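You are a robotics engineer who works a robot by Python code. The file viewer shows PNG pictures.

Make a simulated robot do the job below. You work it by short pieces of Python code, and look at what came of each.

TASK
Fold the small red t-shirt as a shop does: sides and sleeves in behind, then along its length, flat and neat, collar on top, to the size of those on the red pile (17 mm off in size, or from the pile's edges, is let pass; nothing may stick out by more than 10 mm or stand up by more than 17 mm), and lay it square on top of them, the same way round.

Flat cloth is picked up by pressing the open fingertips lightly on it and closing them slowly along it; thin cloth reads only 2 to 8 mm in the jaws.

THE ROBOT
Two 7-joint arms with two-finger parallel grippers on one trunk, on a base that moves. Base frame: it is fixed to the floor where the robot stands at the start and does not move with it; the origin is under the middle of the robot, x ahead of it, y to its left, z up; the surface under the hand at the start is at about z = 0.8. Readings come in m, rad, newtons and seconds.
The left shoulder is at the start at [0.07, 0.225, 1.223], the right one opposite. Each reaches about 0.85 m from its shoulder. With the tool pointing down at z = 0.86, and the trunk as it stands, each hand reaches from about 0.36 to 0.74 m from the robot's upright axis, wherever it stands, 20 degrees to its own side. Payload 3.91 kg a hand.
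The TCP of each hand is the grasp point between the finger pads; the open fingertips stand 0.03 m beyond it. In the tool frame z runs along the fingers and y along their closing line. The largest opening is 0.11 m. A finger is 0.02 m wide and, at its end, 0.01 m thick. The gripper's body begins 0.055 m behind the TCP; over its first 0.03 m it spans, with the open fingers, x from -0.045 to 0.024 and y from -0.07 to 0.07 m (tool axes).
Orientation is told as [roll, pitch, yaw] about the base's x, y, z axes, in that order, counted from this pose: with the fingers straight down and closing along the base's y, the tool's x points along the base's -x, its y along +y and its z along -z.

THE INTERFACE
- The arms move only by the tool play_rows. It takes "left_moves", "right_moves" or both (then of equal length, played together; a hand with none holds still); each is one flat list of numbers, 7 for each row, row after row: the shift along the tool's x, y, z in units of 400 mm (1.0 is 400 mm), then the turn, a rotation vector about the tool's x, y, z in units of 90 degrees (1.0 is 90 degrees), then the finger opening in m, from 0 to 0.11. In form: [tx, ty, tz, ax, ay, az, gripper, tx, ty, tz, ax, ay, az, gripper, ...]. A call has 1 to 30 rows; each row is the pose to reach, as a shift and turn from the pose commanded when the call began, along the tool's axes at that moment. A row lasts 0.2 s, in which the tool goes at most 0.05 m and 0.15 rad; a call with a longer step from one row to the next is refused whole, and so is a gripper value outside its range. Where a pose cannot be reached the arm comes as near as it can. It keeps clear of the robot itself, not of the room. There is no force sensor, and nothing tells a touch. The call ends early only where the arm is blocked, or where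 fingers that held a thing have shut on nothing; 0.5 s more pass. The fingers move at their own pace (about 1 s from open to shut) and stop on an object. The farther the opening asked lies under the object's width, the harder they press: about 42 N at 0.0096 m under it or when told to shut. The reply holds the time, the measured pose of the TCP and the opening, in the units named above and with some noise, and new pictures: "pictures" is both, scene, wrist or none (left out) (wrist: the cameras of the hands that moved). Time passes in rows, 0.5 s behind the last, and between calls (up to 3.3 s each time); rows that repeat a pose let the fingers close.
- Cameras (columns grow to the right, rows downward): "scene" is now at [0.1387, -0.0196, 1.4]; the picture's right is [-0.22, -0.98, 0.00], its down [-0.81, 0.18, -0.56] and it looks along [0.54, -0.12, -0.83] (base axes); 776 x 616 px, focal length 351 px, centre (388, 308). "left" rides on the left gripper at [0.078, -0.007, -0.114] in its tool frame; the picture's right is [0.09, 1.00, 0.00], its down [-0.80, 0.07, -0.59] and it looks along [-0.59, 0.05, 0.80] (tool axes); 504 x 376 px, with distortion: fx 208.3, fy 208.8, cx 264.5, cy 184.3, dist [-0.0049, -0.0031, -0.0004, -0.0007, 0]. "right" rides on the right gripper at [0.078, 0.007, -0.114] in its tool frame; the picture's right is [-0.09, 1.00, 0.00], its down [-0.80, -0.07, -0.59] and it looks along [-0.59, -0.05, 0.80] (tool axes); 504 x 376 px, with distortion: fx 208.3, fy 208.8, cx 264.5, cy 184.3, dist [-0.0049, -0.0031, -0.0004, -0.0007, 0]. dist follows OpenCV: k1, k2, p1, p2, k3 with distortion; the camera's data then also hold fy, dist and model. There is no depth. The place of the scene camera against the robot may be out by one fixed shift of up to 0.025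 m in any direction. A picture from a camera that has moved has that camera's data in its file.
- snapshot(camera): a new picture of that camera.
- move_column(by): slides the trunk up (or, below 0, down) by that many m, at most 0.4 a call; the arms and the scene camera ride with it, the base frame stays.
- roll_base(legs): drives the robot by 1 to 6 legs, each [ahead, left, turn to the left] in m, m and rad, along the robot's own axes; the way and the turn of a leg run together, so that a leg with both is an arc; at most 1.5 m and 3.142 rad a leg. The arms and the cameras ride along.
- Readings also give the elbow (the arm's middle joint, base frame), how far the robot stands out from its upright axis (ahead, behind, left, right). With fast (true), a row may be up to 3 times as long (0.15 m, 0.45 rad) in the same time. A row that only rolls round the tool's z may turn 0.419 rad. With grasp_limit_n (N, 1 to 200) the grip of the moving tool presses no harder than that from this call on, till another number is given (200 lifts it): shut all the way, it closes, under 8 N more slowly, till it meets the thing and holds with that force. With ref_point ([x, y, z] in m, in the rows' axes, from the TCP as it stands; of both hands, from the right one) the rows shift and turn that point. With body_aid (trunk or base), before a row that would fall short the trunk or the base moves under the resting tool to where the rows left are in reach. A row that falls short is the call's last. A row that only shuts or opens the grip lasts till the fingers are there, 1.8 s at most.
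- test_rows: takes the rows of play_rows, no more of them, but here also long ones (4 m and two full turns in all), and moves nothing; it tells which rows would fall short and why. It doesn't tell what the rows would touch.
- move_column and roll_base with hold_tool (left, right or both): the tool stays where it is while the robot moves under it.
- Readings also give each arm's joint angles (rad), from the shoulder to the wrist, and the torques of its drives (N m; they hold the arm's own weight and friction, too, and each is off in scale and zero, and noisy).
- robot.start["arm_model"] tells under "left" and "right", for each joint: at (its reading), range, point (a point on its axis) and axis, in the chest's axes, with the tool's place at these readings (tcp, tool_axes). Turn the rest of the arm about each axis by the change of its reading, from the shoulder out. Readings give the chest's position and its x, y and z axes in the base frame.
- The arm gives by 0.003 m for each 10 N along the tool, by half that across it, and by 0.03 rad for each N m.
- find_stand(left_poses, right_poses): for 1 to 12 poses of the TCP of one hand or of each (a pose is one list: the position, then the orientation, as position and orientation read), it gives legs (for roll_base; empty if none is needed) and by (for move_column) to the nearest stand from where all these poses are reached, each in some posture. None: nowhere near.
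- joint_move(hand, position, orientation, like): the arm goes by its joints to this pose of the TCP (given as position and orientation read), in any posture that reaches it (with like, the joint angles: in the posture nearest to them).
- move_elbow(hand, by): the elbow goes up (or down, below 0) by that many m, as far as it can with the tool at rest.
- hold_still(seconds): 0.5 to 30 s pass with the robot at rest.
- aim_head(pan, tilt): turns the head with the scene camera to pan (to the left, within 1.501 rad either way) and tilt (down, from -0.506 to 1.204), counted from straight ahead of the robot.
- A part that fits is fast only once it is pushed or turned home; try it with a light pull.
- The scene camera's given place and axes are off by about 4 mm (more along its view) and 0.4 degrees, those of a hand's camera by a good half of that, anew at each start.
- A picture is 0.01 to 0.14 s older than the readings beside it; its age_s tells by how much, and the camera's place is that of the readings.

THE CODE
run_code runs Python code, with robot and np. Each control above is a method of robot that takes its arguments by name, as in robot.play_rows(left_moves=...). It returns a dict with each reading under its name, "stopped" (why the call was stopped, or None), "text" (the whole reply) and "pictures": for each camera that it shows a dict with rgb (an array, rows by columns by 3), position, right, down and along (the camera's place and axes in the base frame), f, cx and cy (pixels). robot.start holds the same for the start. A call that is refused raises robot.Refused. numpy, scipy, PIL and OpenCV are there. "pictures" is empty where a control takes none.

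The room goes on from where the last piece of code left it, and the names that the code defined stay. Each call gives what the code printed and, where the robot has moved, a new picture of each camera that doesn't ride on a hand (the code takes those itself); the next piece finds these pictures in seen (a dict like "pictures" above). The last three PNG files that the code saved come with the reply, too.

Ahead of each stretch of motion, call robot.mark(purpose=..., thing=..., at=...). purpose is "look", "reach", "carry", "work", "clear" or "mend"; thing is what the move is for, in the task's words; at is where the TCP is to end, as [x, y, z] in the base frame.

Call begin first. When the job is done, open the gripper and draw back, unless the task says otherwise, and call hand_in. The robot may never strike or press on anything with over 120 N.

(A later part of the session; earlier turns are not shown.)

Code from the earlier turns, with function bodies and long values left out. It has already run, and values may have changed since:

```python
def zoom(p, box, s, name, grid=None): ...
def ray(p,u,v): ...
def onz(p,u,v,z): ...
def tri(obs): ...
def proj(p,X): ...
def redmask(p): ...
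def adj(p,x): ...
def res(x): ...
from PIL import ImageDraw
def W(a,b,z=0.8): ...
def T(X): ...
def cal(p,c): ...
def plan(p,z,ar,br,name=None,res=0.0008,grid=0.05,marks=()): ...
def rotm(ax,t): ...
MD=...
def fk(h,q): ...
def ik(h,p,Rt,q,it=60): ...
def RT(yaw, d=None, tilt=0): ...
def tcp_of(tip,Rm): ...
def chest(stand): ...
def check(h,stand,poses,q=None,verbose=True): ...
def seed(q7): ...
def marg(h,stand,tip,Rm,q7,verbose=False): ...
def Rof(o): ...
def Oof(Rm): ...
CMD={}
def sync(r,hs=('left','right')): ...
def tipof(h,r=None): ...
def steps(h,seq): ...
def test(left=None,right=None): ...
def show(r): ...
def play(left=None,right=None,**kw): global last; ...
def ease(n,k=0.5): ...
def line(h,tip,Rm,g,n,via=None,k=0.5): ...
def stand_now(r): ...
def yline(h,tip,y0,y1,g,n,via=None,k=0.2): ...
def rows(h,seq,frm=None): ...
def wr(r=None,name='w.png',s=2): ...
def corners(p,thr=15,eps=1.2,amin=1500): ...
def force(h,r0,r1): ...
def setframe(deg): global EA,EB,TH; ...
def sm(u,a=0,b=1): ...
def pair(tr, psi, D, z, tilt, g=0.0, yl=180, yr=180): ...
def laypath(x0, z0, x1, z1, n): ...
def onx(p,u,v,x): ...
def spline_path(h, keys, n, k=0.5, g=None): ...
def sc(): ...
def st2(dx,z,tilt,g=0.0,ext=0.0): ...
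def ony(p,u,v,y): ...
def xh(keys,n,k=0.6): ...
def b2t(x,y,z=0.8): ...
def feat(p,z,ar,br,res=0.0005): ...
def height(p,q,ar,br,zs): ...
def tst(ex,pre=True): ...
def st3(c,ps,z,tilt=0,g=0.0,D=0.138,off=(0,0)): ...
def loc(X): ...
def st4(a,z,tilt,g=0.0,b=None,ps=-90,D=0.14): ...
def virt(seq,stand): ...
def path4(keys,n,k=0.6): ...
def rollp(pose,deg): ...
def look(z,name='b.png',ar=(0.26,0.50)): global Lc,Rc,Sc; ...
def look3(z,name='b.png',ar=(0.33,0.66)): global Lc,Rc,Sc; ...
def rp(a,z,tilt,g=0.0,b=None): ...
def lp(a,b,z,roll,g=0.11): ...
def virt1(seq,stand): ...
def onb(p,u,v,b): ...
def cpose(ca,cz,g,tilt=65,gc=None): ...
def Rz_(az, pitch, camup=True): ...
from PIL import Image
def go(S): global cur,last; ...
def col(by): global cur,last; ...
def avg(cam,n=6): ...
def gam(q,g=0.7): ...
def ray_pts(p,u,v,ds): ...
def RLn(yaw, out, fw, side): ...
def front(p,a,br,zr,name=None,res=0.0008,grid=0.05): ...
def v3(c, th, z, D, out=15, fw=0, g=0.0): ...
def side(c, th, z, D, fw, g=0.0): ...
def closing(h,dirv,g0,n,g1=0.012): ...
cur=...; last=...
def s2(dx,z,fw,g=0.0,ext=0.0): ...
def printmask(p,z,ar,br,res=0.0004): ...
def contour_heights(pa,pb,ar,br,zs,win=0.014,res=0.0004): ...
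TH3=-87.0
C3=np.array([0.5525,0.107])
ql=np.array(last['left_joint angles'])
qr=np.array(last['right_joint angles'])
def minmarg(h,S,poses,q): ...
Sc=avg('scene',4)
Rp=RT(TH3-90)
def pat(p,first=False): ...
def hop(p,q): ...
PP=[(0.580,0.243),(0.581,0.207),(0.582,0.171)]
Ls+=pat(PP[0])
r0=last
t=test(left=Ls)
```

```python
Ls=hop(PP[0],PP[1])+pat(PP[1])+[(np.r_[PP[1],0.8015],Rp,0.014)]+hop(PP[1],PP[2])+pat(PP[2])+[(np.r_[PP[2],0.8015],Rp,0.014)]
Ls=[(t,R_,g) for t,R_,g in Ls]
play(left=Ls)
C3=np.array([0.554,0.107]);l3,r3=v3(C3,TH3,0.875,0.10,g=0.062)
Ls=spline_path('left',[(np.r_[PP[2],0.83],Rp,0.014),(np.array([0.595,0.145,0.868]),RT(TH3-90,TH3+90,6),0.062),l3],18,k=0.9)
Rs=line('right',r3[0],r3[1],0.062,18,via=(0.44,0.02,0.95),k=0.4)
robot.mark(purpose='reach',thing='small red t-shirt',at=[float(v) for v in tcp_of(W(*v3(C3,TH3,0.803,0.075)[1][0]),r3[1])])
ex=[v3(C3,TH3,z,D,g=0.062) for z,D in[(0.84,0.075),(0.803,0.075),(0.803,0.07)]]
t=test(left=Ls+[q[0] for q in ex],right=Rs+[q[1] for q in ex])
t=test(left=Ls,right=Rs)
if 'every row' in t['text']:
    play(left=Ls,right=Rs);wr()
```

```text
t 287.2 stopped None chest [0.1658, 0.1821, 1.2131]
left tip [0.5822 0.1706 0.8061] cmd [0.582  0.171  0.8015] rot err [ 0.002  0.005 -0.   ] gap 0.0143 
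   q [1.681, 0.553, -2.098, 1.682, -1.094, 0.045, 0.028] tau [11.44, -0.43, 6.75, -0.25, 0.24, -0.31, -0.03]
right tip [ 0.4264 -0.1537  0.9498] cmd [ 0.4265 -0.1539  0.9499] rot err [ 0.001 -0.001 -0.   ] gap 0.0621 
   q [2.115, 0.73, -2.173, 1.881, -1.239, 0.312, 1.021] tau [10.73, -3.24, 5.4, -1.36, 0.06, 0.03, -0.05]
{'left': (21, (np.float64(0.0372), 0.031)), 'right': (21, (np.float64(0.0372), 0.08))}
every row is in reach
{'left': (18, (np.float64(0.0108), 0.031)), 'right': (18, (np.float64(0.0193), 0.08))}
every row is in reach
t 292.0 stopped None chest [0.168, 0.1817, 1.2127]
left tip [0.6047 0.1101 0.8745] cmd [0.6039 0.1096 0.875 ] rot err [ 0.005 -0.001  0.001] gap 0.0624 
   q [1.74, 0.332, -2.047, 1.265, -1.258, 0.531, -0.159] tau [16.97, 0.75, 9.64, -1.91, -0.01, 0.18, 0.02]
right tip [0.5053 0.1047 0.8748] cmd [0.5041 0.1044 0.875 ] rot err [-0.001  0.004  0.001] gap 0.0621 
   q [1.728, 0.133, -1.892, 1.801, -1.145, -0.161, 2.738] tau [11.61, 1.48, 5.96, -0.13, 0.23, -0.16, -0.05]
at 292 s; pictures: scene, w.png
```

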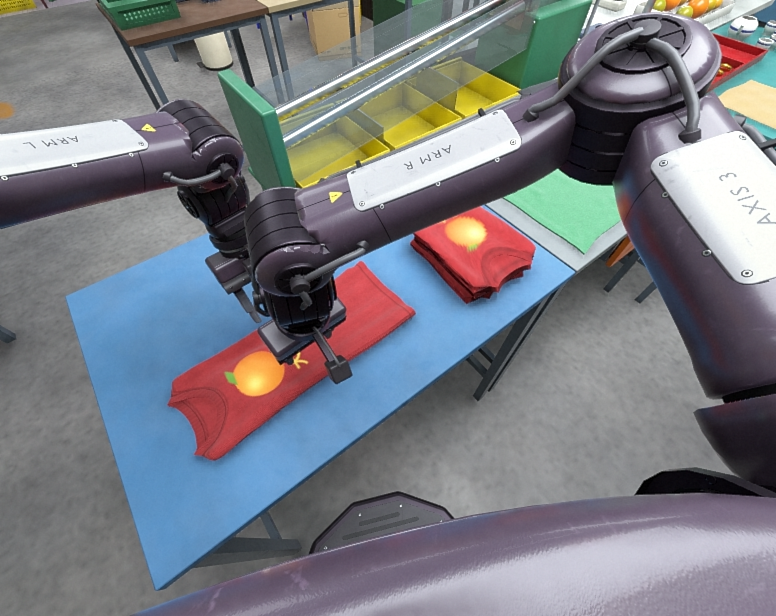

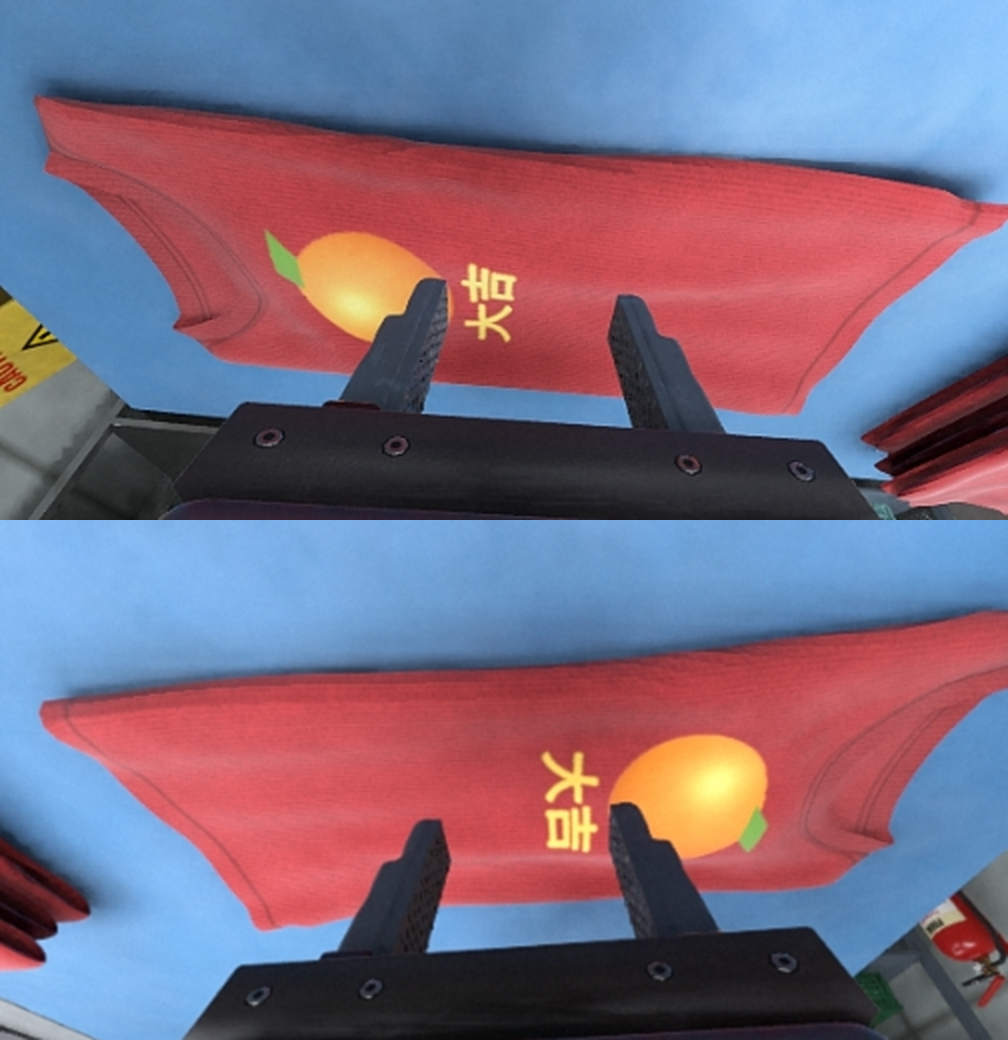

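```python
Sc=avg('scene',5);Lc=avg('left',6);Rc=avg('right',6)
def hmap(pa,pb,ar,br,zs,z0,name,step=22):
    H,conf,E=contour_heights(pa,pb,ar,br,zs)
    im=plan(gam(pa,0.8),z0,ar,br,res=0.0002,grid=0.02);d=ImageDraw.Draw(im)
    for i in range(10,H.shape[0],step):
        for j in range(10,H.shape[1],step):
            if E[max(0,i-10):i+10,max(0,j-10):j+10].max()>0.08: d.text((2*j,2*i),'%d'%round((H[i,j]-0.8)*1000),fill='black')
    im.save(name)
hmap(Lc,Rc,(0.48,0.62),(0.10,0.27),np.arange(0.800,0.842,0.001),0.82,'a.png')
hmap(Lc,Sc,(0.48,0.62),(0.10,0.27),np.arange(0.800,0.842,0.001),0.82,'b.png')
```

```text
at 292 s; pictures: a.png, b.png
```

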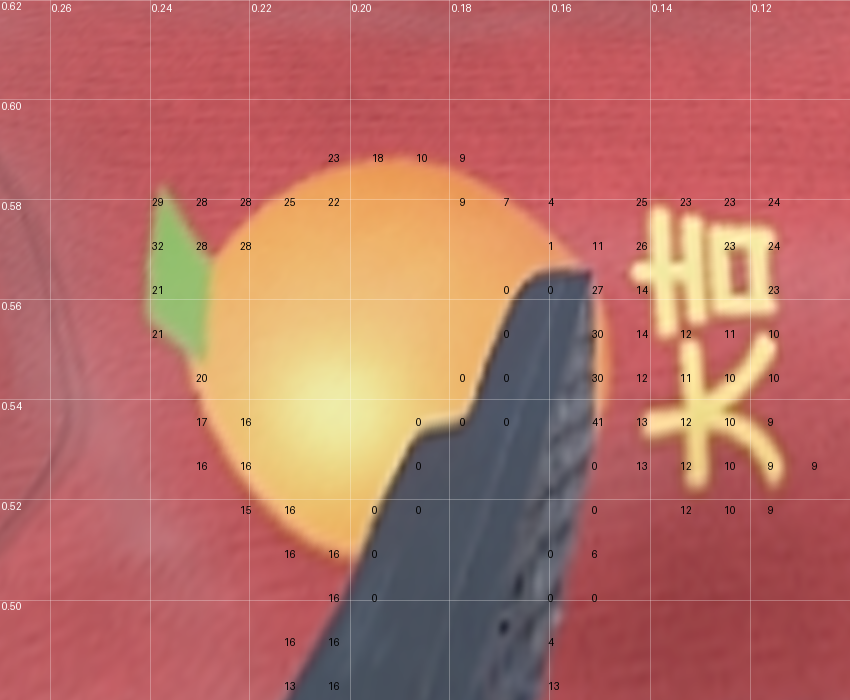

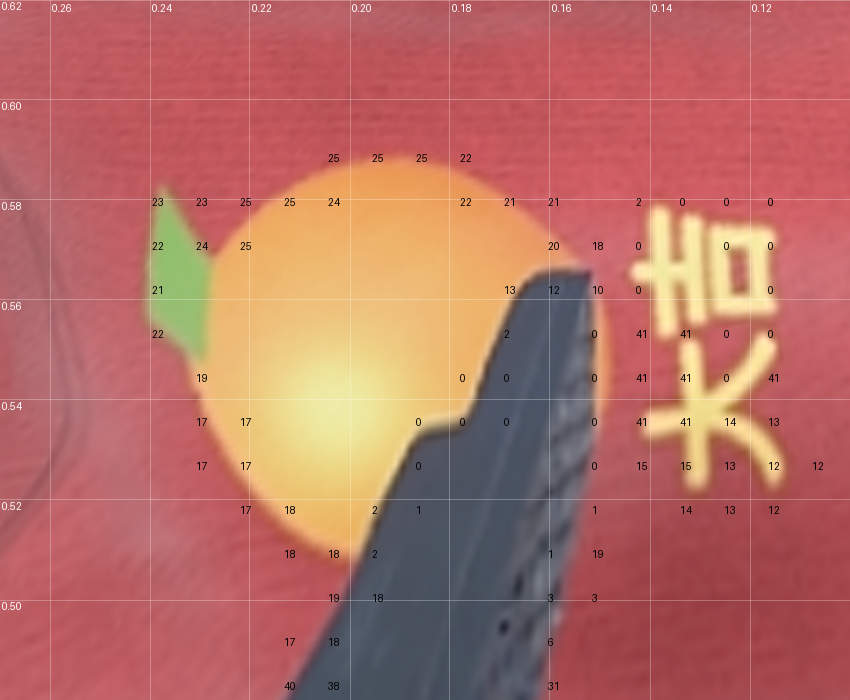

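```python
ims=[plan(gam(q,0.8),0.807,(0.43,0.69),(-0.14,0.37),res=0.0004,grid=0.02) for q in(Lc,Rc)]
im=Image.new('RGB',(ims[0].width,ims[0].height*2));im.paste(ims[0],(0,0));im.paste(ims[1],(0,ims[0].height));im.save('a.png')
zoom(Lc,(120,100,180,160),12,'l.png',10);zoom(Rc,(340,120,400,180),12,'r.png',10)
```

```text
at 292 s; pictures: a.png, l.png, r.png
```

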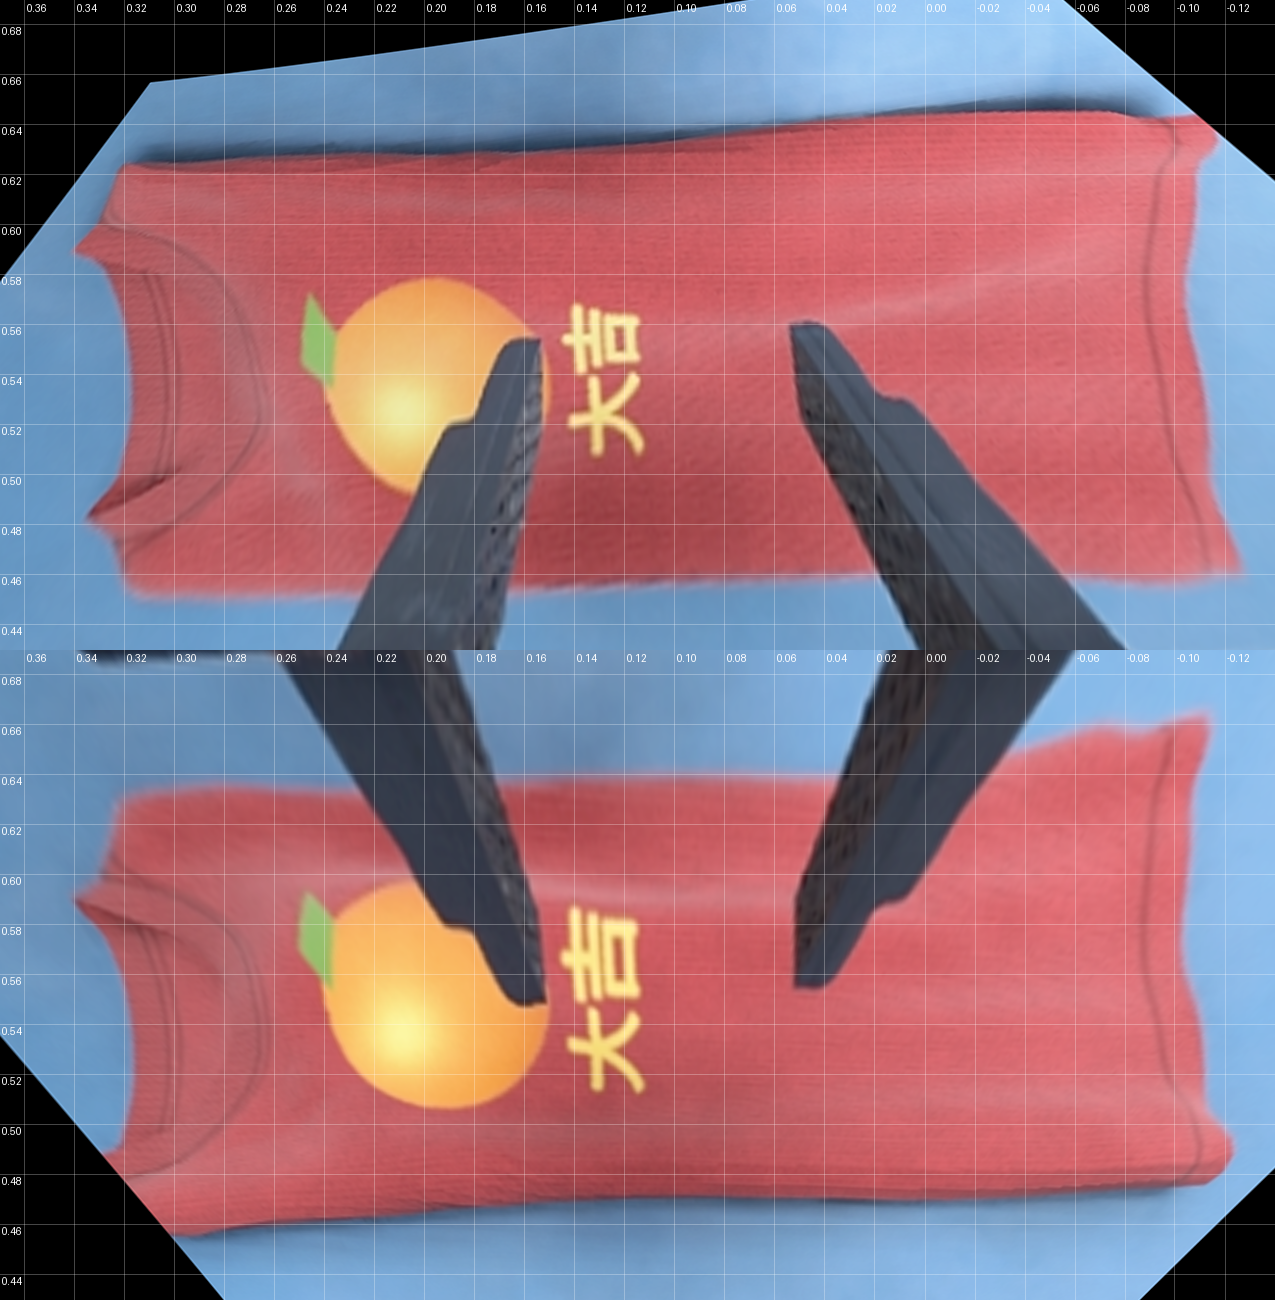

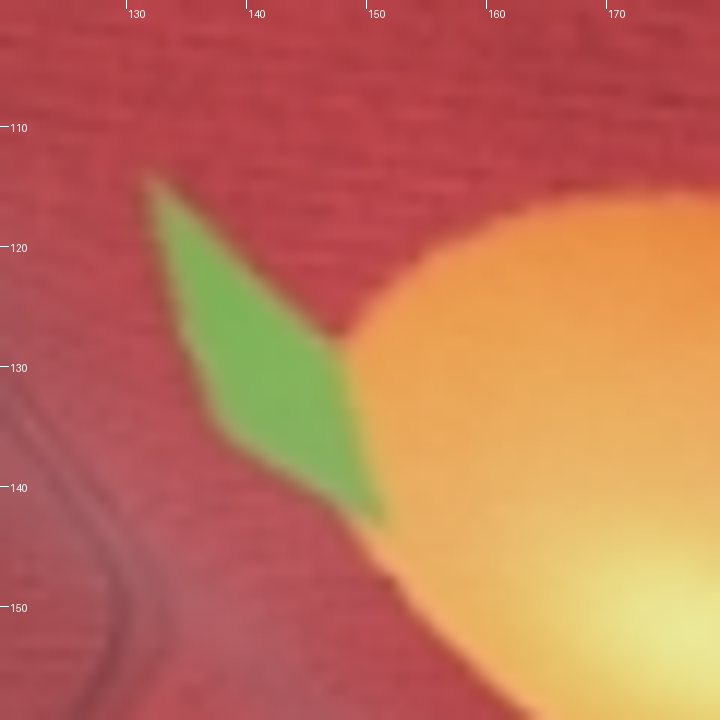

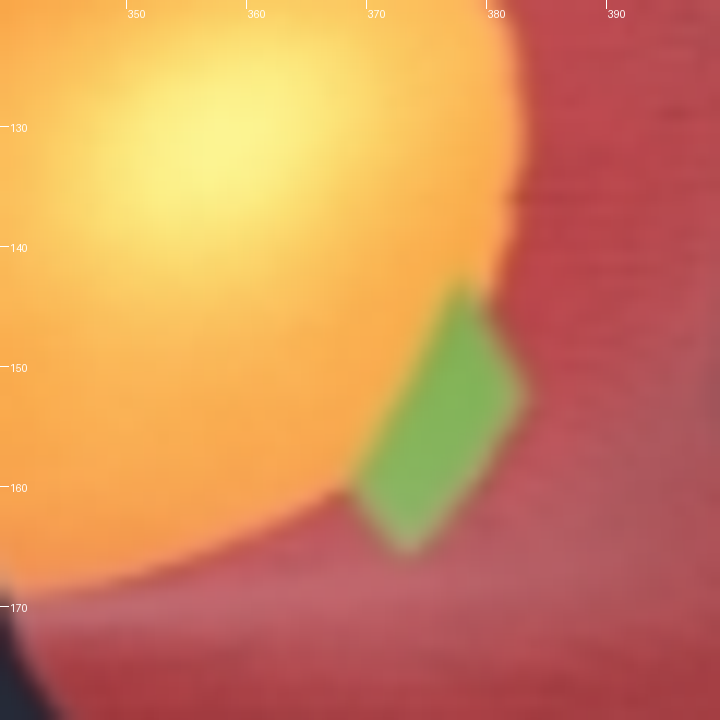

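```python
for o in([(Lc,132,113.5),(Rc,373.5,166)],[(Lc,148,128),(Rc,368,160)],[(Lc,138,135),(Rc,384,152.5)],[(Lc,152,144),(Rc,378,142)]):
    x,e=tri(o);print(T(x).round(4),e)
C3=np.array([0.552,0.1065]);D3=0.070;G3=0.058
r0=last
l3,r3=v3(C3,TH3,0.803,D3,g=G3);lv_,rv_=v3(C3,TH3,0.84,D3,g=G3)
Ls=line('left',l3[0],l3[1],G3,8,via=lv_[0],k=1.0);Rs=line('right',r3[0],r3[1],G3,8,via=rv_[0],k=1.0)
ex=[v3(C3,t,z,D3+0.002,g=G3) for t,z in[(TH3,0.86),(TH3,0.92),(TH3,0.98),(TH3,1.04),(TH3+10,1.07),(TH3+30,1.07),(TH3+50,1.07),(TH3+70,1.07)]]
t=test(left=Ls+[q[0] for q in ex],right=Rs+[q[1] for q in ex])
if 'every row' in t['text']:
    robot.mark(purpose='reach',thing='small red t-shirt',at=[float(v) for v in tcp_of(W(*r3[0]),r3[1])])
    r=play(left=Ls,right=Rs);print({h:force(h,r0,r).round(1) for h in CMD});wr()
```

```text
[0.5821 0.2391 0.8178] [0.0, 0.0]
[0.5688 0.2269 0.8202] [0.0001, 0.0001]
[0.5575 0.2407 0.8202] [0.0003, 0.0003]
[0.5445 0.2304 0.8173] [0.0003, 0.0003]
{'left': (16, (np.float64(0.06), 0.349)), 'right': (16, (np.float64(0.06), 0.349))}
every row is in reach
t 293.9 stopped None chest [0.1665, 0.183, 1.2133]
left tip [0.5881 0.109  0.8065] cmd [0.587  0.1083 0.803 ] rot err [ 0.    -0.005  0.001] gap 0.0585 
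   q [1.604, 0.312, -2.063, 1.243, -1.154, 0.433, -0.133] tau [13.34, -0.66, 6.49, -0.46, 0.29, -0.07, -0.09]
right tip [0.5184 0.1045 0.806 ] cmd [0.517  0.1047 0.803 ] rot err [-0.004  0.001  0.   ] gap 0.0581 
   q [1.611, 0.068, -2.016, 1.653, -1.005, -0.232, 2.648] tau [9.71, -0.47, 4.4, 0.76, 0.33, 0.3, -0.07]
{'left': array([ 0.6,  1.5, 10. ]), 'right': array([ 1.5, -1. ,  4.7])}
at 294 s; pictures: scene, w.png
```

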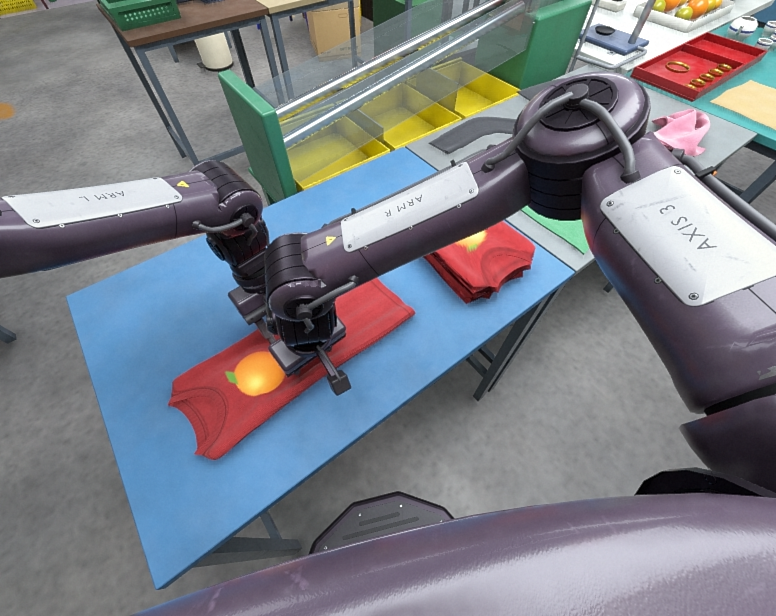

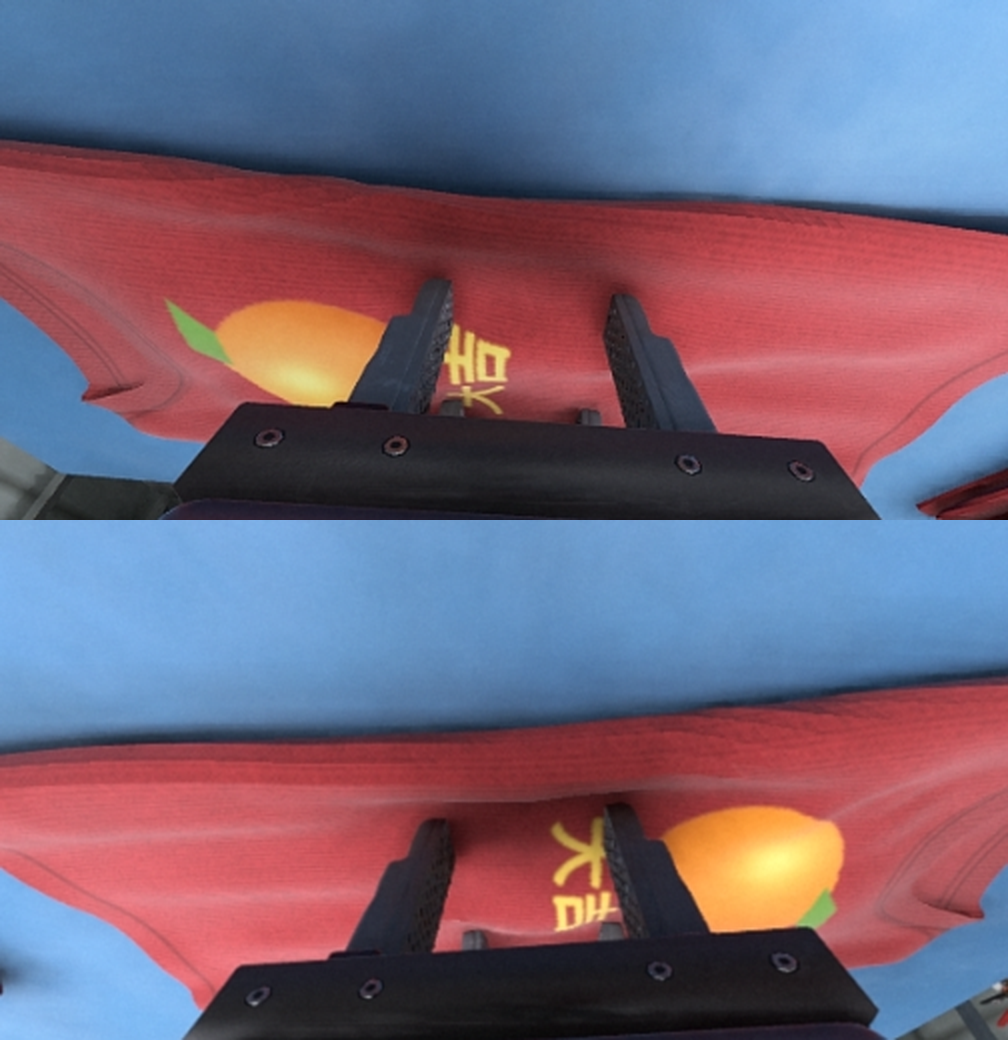

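```python
ax3=np.array([np.cos(np.radians(TH3)),np.sin(np.radians(TH3))])
gs=list(np.arange(G3-0.0036,0.0165,-0.0036));sh=[(G3-g)/2 for g in gs];print(np.round(gs,4))
gs+=[0,0,0,0];sh+=[sh[-1]+0.0017*i for i in(1,2,3)]+[sh[-1]+0.0055]
seq=[v3(C3-ax3*s,TH3,0.8033,D3+0.002*(i+1)/len(gs),g=float(g)) for i,(g,s) in enumerate(zip(gs,sh))]
a_,b_=map(list,zip(*seq))
robot.mark(purpose='work',thing='small red t-shirt: fold along its length',at=[float(v) for v in tcp_of(W(*b_[-1][0]),b_[-1][1])])
r=play(left=a_,right=b_);wr();C3b=C3-ax3*sh[-1]
```

```text
[0.0544 0.0508 0.0472 0.0436 0.04   0.0364 0.0328 0.0292 0.0256 0.022  0.0184]
t 297.1 stopped None chest [0.1664, 0.1822, 1.2129]
left tip [0.5877 0.1317 0.8066] cmd [0.5866 0.1336 0.8033] rot err [-0.004 -0.003 -0.001] gap 0.0058 
   q [1.614, 0.396, -2.061, 1.326, -1.148, 0.403, -0.141] tau [13.02, 0.67, 5.22, -0.59, -0.38, -0.33, 0.02]
right tip [0.5167 0.1283 0.8059] cmd [0.5147 0.1299 0.8033] rot err [-0.005 -0.001 -0.003] gap 0.0058 
   q [1.592, 0.003, -1.993, 1.627, -1.04, -0.246, 2.693] tau [9.07, -1.64, 4.71, 1.16, 0.41, 0.17, 0.02]
at 297 s; pictures: scene, w.png
```

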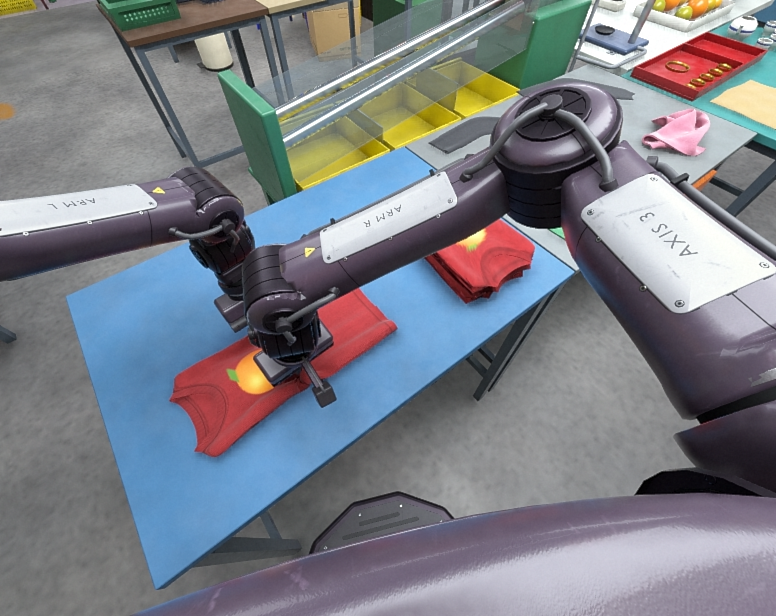

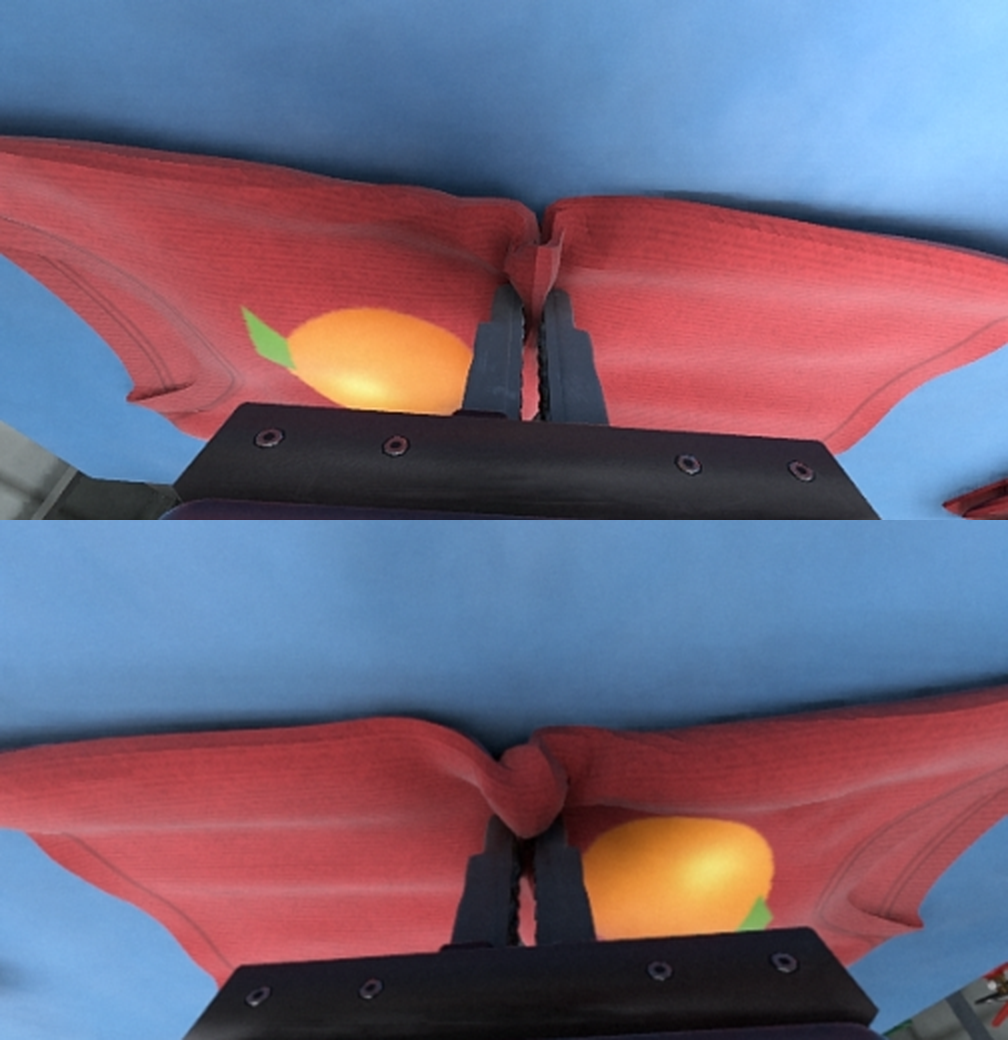

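```python
D3b=D3+0.002
seq=[v3(C3b,TH3,0.8033+(0.92-0.8033)*u,D3b) for u in ease(10,0.9)]
a_,b_=map(list,zip(*seq))
robot.mark(purpose='work',thing='small red t-shirt: fold along its length',at=[float(v) for v in tcp_of(W(*v3(C3b,TH3,1.06,D3b)[1][0]),b_[-1][1])])
r=play(left=a_,right=b_);wr();Sc=sc();zoom(gam(Sc,0.8),(160,240,440,480),4,'z.png',20)
```

```text
t 299.6 stopped None chest [0.1681, 0.1821, 1.2131]
left tip [0.5874 0.1345 0.9201] cmd [0.5866 0.1336 0.92  ] rot err [ 0.002 -0.    -0.001] gap 0.0058 
   q [1.883, 0.442, -2.07, 1.478, -1.257, 0.569, -0.077] tau [16.05, 0.61, 10.22, -2.37, 0.04, 0.09, 0.0]
right tip [0.516  0.1298 0.9198] cmd [0.5147 0.1299 0.92  ] rot err [-0.004  0.001 -0.002] gap 0.0058 
   q [1.791, 0.066, -1.799, 1.763, -1.23, -0.077, 2.784] tau [11.55, 1.15, 6.22, -0.62, 0.05, -0.12, -0.04]
at 300 s; pictures: scene, w.png, z.png
```

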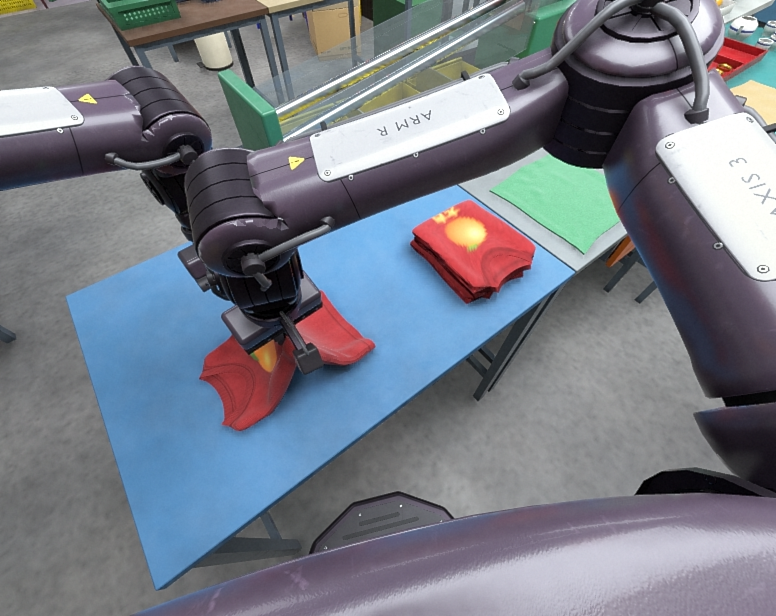

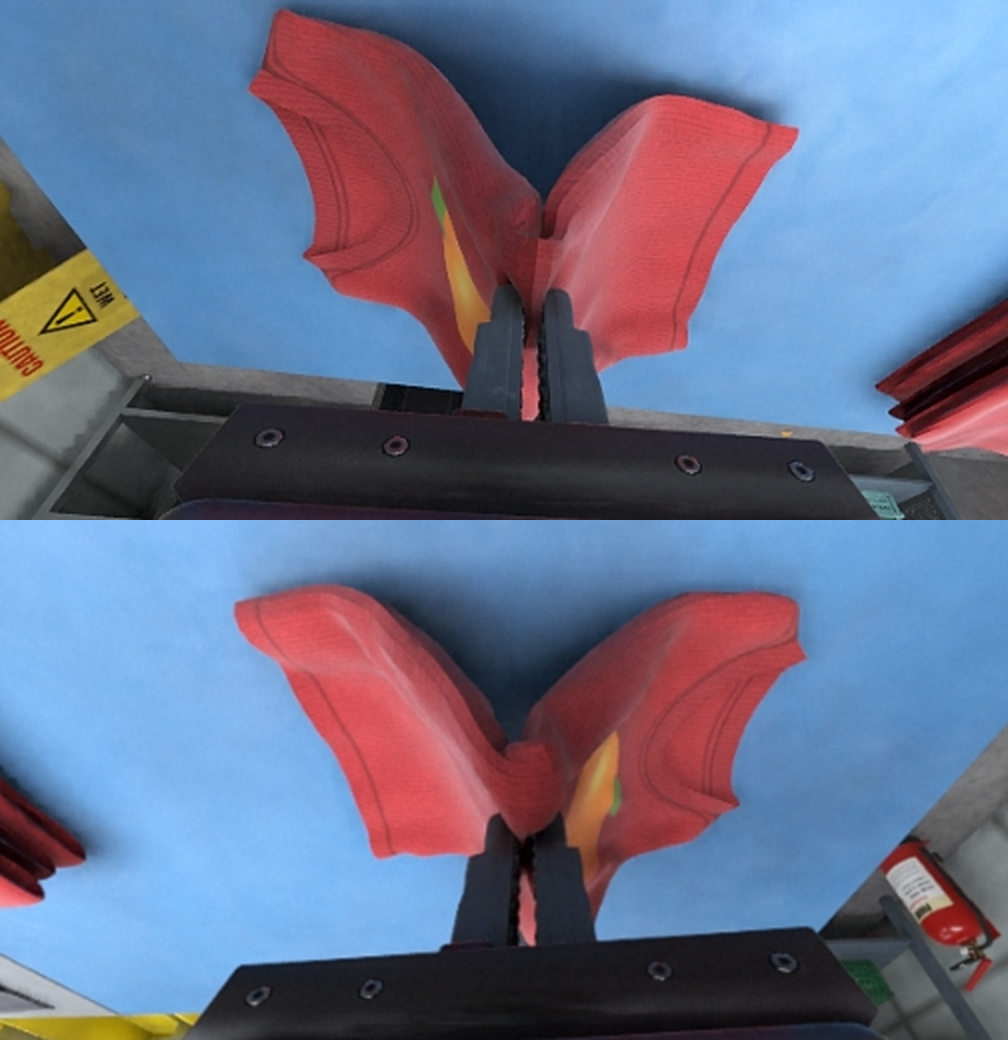

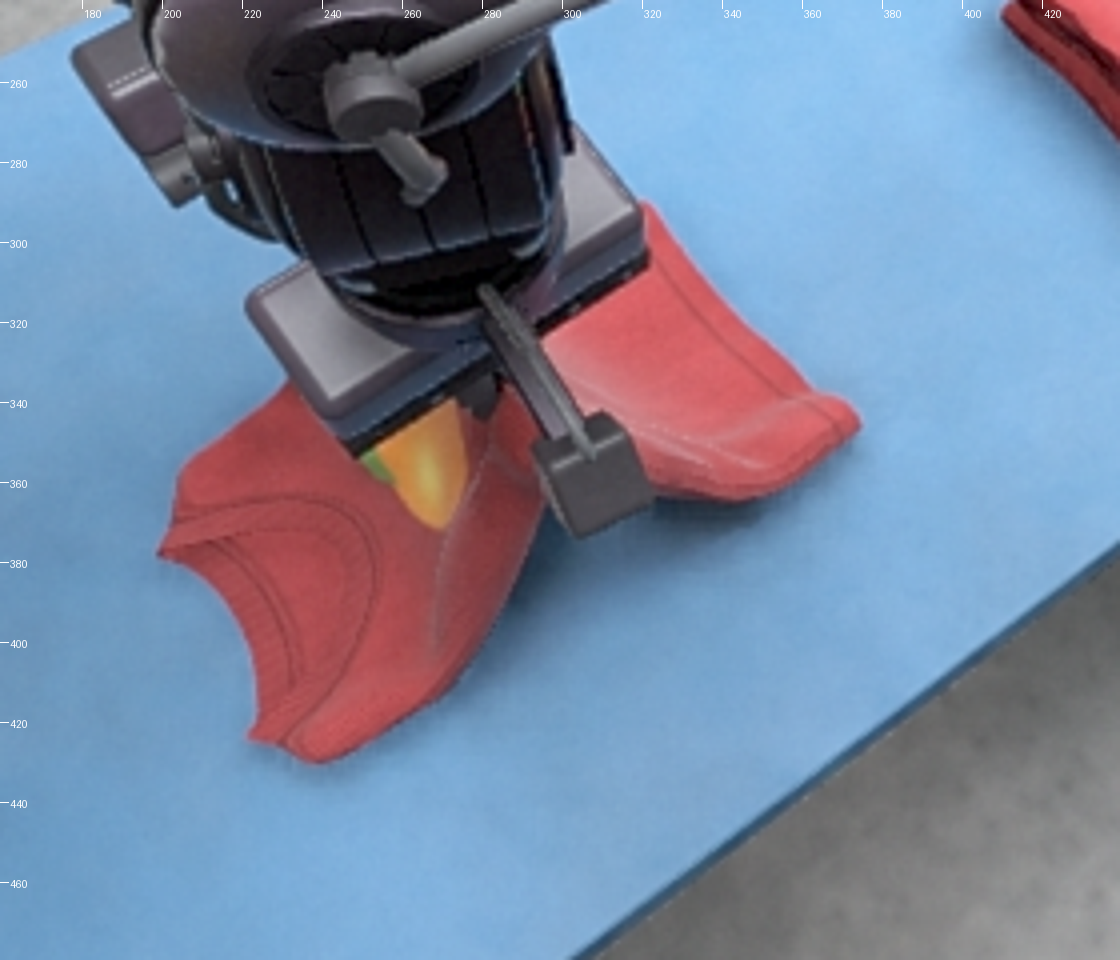

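```python
hd=np.radians(cur[2]);Cf=np.array([cur[0],cur[1]])+0.47*np.array([np.cos(hd),np.sin(hd)]);THf=cur[2]+8.8
seq=[]
n=30
for i,u in enumerate(np.arange(1,n+1)/n):
    z=0.92+(1.085-0.92)*sm(u,0,0.48)
    w=sm(u,0.33,1.0)
    seq.append(v3(C3b+(Cf-C3b)*w,TH3+(THf-TH3)*w,z,D3b))
a_,b_=map(list,zip(*seq))
t=test(left=a_,right=b_)
if 'every row' in t['text']:
    r=play(left=a_,right=b_);wr();Sc=sc()
```

```text
{'left': (30, (np.float64(0.0171), 0.092)), 'right': (30, (np.float64(0.0171), 0.092))}
every row is in reach
t 306.6 stopped None chest [0.1671, 0.1816, 1.2125]
left tip [0.5258 0.0667 1.0847] cmd [0.5255 0.0667 1.085 ] rot err [-0.003 -0.001 -0.002] gap 0.0058 
   q [2.189, 0.532, -1.826, 1.819, -1.211, 0.548, 1.545] tau [13.04, 0.26, 10.38, -4.71, 0.31, -0.09, 0.03]
right tip [ 0.5072 -0.0026  1.0843] cmd [ 0.5058 -0.0025  1.085 ] rot err [-0.    -0.002  0.   ] gap 0.0056 
   q [2.253, 0.461, -1.967, 1.71, -1.133, 0.702, 1.19] tau [11.21, 0.91, 5.67, -2.45, 0.54, 0.04, -0.06]
at 308 s; pictures: scene, w.png
```

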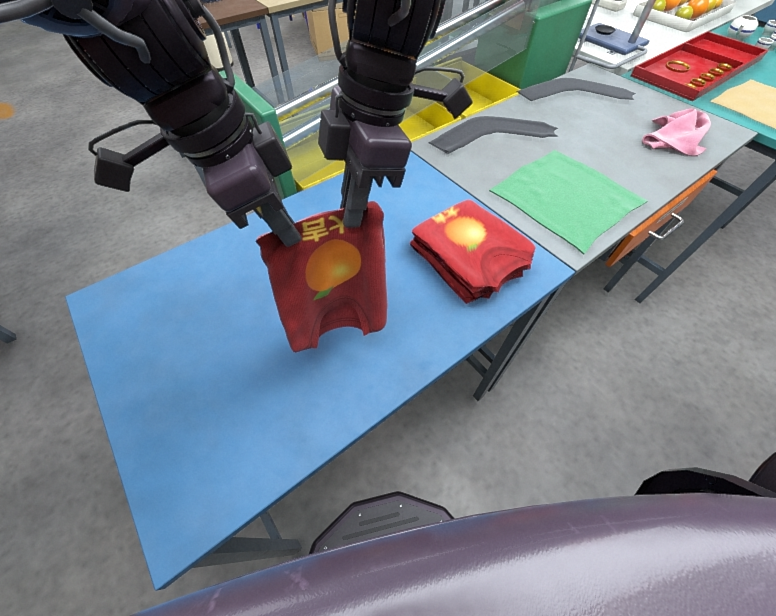

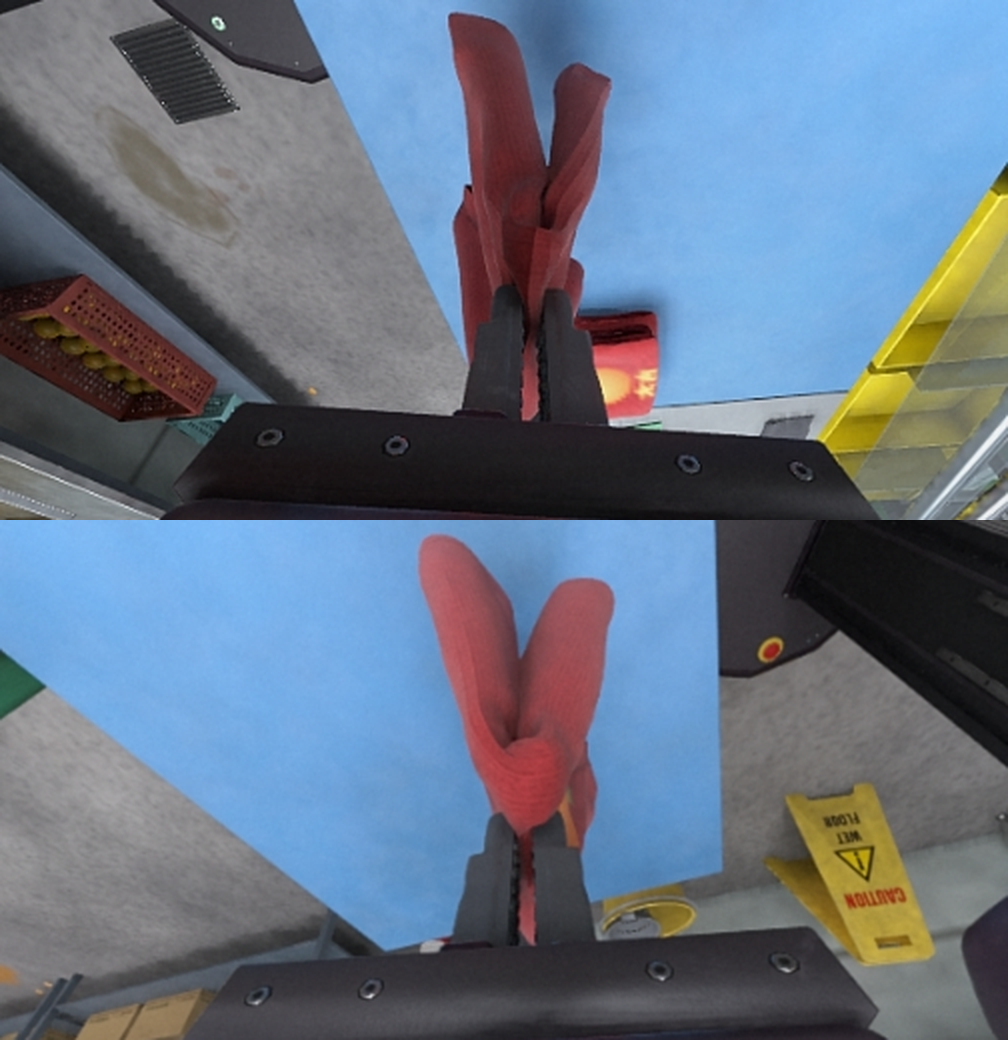

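```python
Sc=avg('scene',4);Lc=avg('left',3);Rc=avg('right',3)
def hangview():
    cw=W(*((tipof('left')+tipof('right'))/2));d=tipof('left')-tipof('right');th=np.degrees(np.arctan2(d[1],d[0]))-90
    setframe(-20.5+th);c=T(cw);print(c,th)
    front(gam(Sc,0.7),c[0]-0.025,(c[1]-0.15,c[1]+0.15),(c[2]-0.26,c[2]+0.08),'f.png',res=0.0004,grid=0.02)
    return c
c=hangview()
zoom(gam(Sc,0.7),(240,180,410,370),5,'z.png',10)
for nm,o in {'L shoulder':[(Lc,226,7),(Sc,293,351)],'R shoulder':[(Rc,305,34),(Sc,385,326)]}.items():
    x,e=tri(o);print(nm,(T(x)-c).round(4),e)
for nm,q,u,v in[('L collar end',Lc,238,8),('L hem end',Lc,290,32),('R hem end',Rc,220,7),('R collar end',Rc,297,29)]:
    print(nm,[(T(onz(q,u,v,c[2]-dz))-c).round(3) for dz in(0.16,0.175,0.19)])
setframe(-20.5)
```

```text
[0.4873 0.1717 1.085 ] -15.849074256308882
L shoulder [-0.0499  0.0877 -0.1696] [0.0004, 0.0004]
R shoulder [-0.0547 -0.06   -0.1812] [0.0011, 0.0011]
L collar end [array([-0.036,  0.09 , -0.16 ]), array([-0.037,  0.086, -0.175]), array([-0.039,  0.083, -0.19 ])]
L hem end [array([ 0.022,  0.074, -0.16 ]), array([ 0.024,  0.07 , -0.175]), array([ 0.025,  0.066, -0.19 ])]
R hem end [array([ 0.038, -0.099, -0.16 ]), array([ 0.04 , -0.096, -0.175]), array([ 0.043, -0.094, -0.19 ])]
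R collar end [array([-0.043, -0.073, -0.16 ]), array([-0.045, -0.069, -0.175]), array([-0.046, -0.064, -0.19 ])]
at 308 s; pictures: f.png, z.png
```

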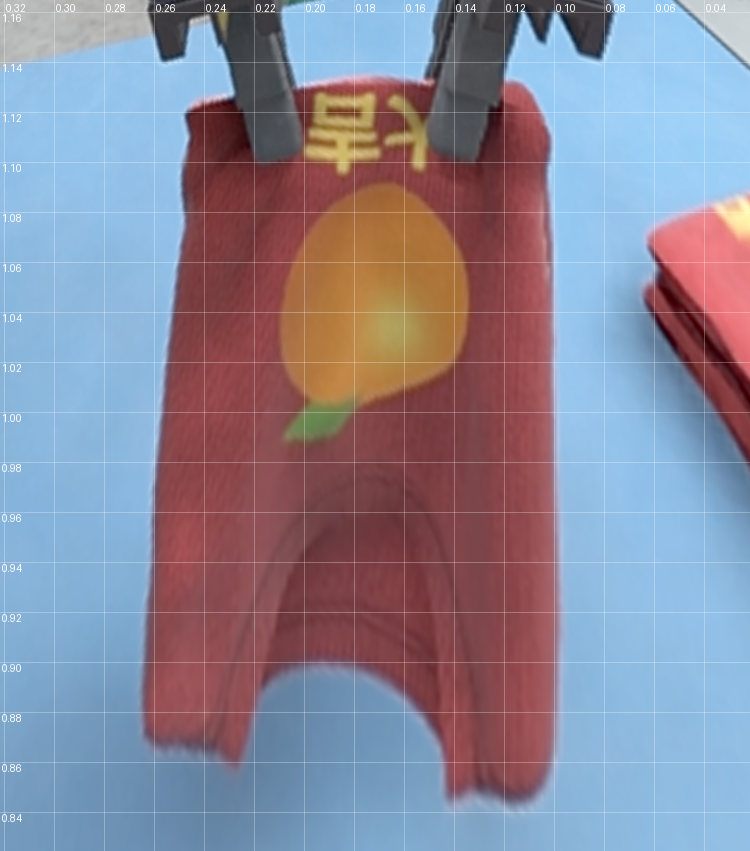

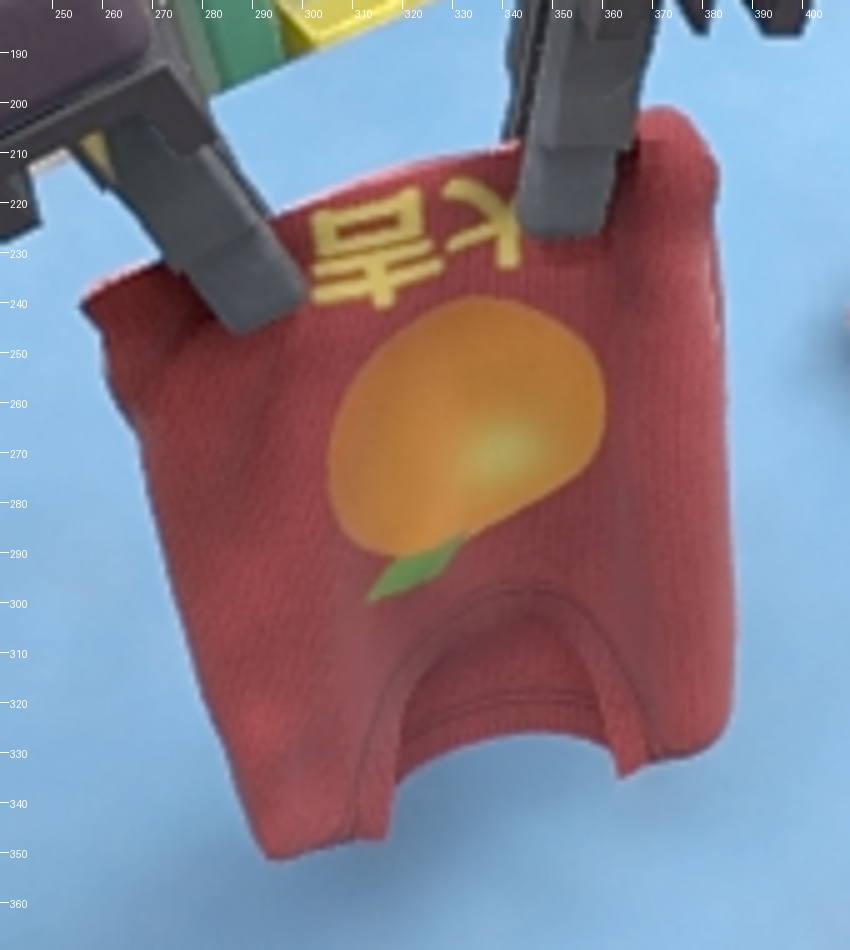

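```python
def v4(c,th,z,D,fl,fr,g=0.0,dz=0.0,out=15):
    l=v3(c,th,z+dz/2,D,out,fl,g)[0];r_=v3(c,th,z-dz/2,D,out,fr,g)[1];return l,r_
seq=[v4(Cf,THf,1.085,D3b-0.003*u,-20*u,32*u) for u in ease(8,0.8)]
a_,b_=map(list,zip(*seq))
t=test(left=a_,right=b_)
if 'every row' in t['text']:
    robot.mark(purpose='work',thing='small red t-shirt: bring the two halves in line',at=[float(v) for v in tcp_of(W(*b_[-1][0]),b_[-1][1])])
    r=play(left=a_,right=b_)
```

```text
{'left': (8, (np.float64(0.0018), 0.062)), 'right': (8, (np.float64(0.0029), 0.099))}
every row is in reach
t 309.9 stopped None chest [0.1671, 0.182, 1.2132]
left tip [0.5253 0.0666 1.0847] cmd [0.5251 0.0653 1.085 ] rot err [-0.002  0.001 -0.003] gap 0.0056 
   q [2.26, 0.571, -1.817, 2.091, -1.164, 0.188, 1.689] tau [11.07, 0.52, 9.34, -5.65, 0.34, -0.56, -0.05]
right tip [ 0.5074 -0.0011  1.0851] cmd [ 0.5062 -0.0011  1.085 ] rot err [-0.005  0.    -0.004] gap 0.0054 
   q [2.269, -0.061, -2.541, 1.176, -1.005, 1.609, 1.025] tau [13.2, 4.17, 2.14, -3.9, -0.05, 0.52, 0.03]
at 310 s; pictures: scene
```

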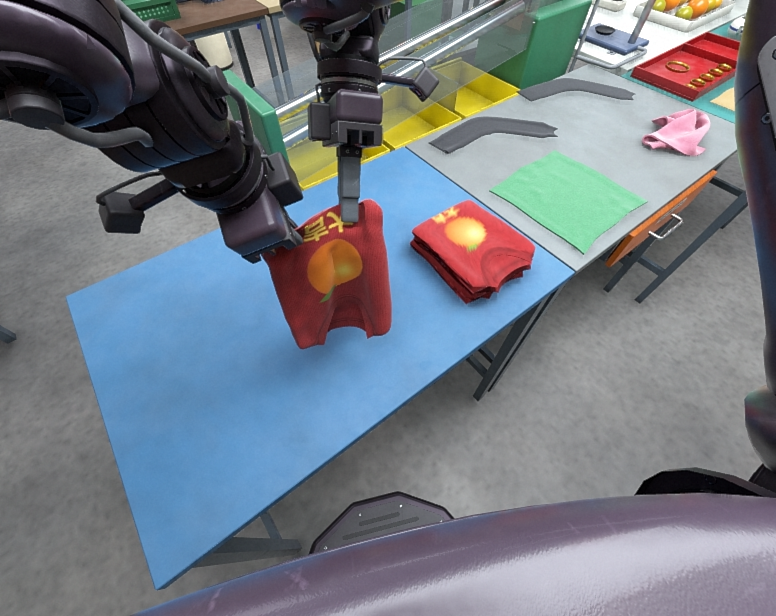

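```python
wr();Sc=avg('scene',3);Lc=avg('left',3);Rc=avg('right',3)
c=hangview();setframe(-20.5)
zoom(gam(Sc,0.7),(240,180,410,370),5,'z.png',10)
```

```text
[0.4873 0.1717 1.085 ] -15.849074256308754
at 311 s; pictures: w.png, f.png, z.png
```

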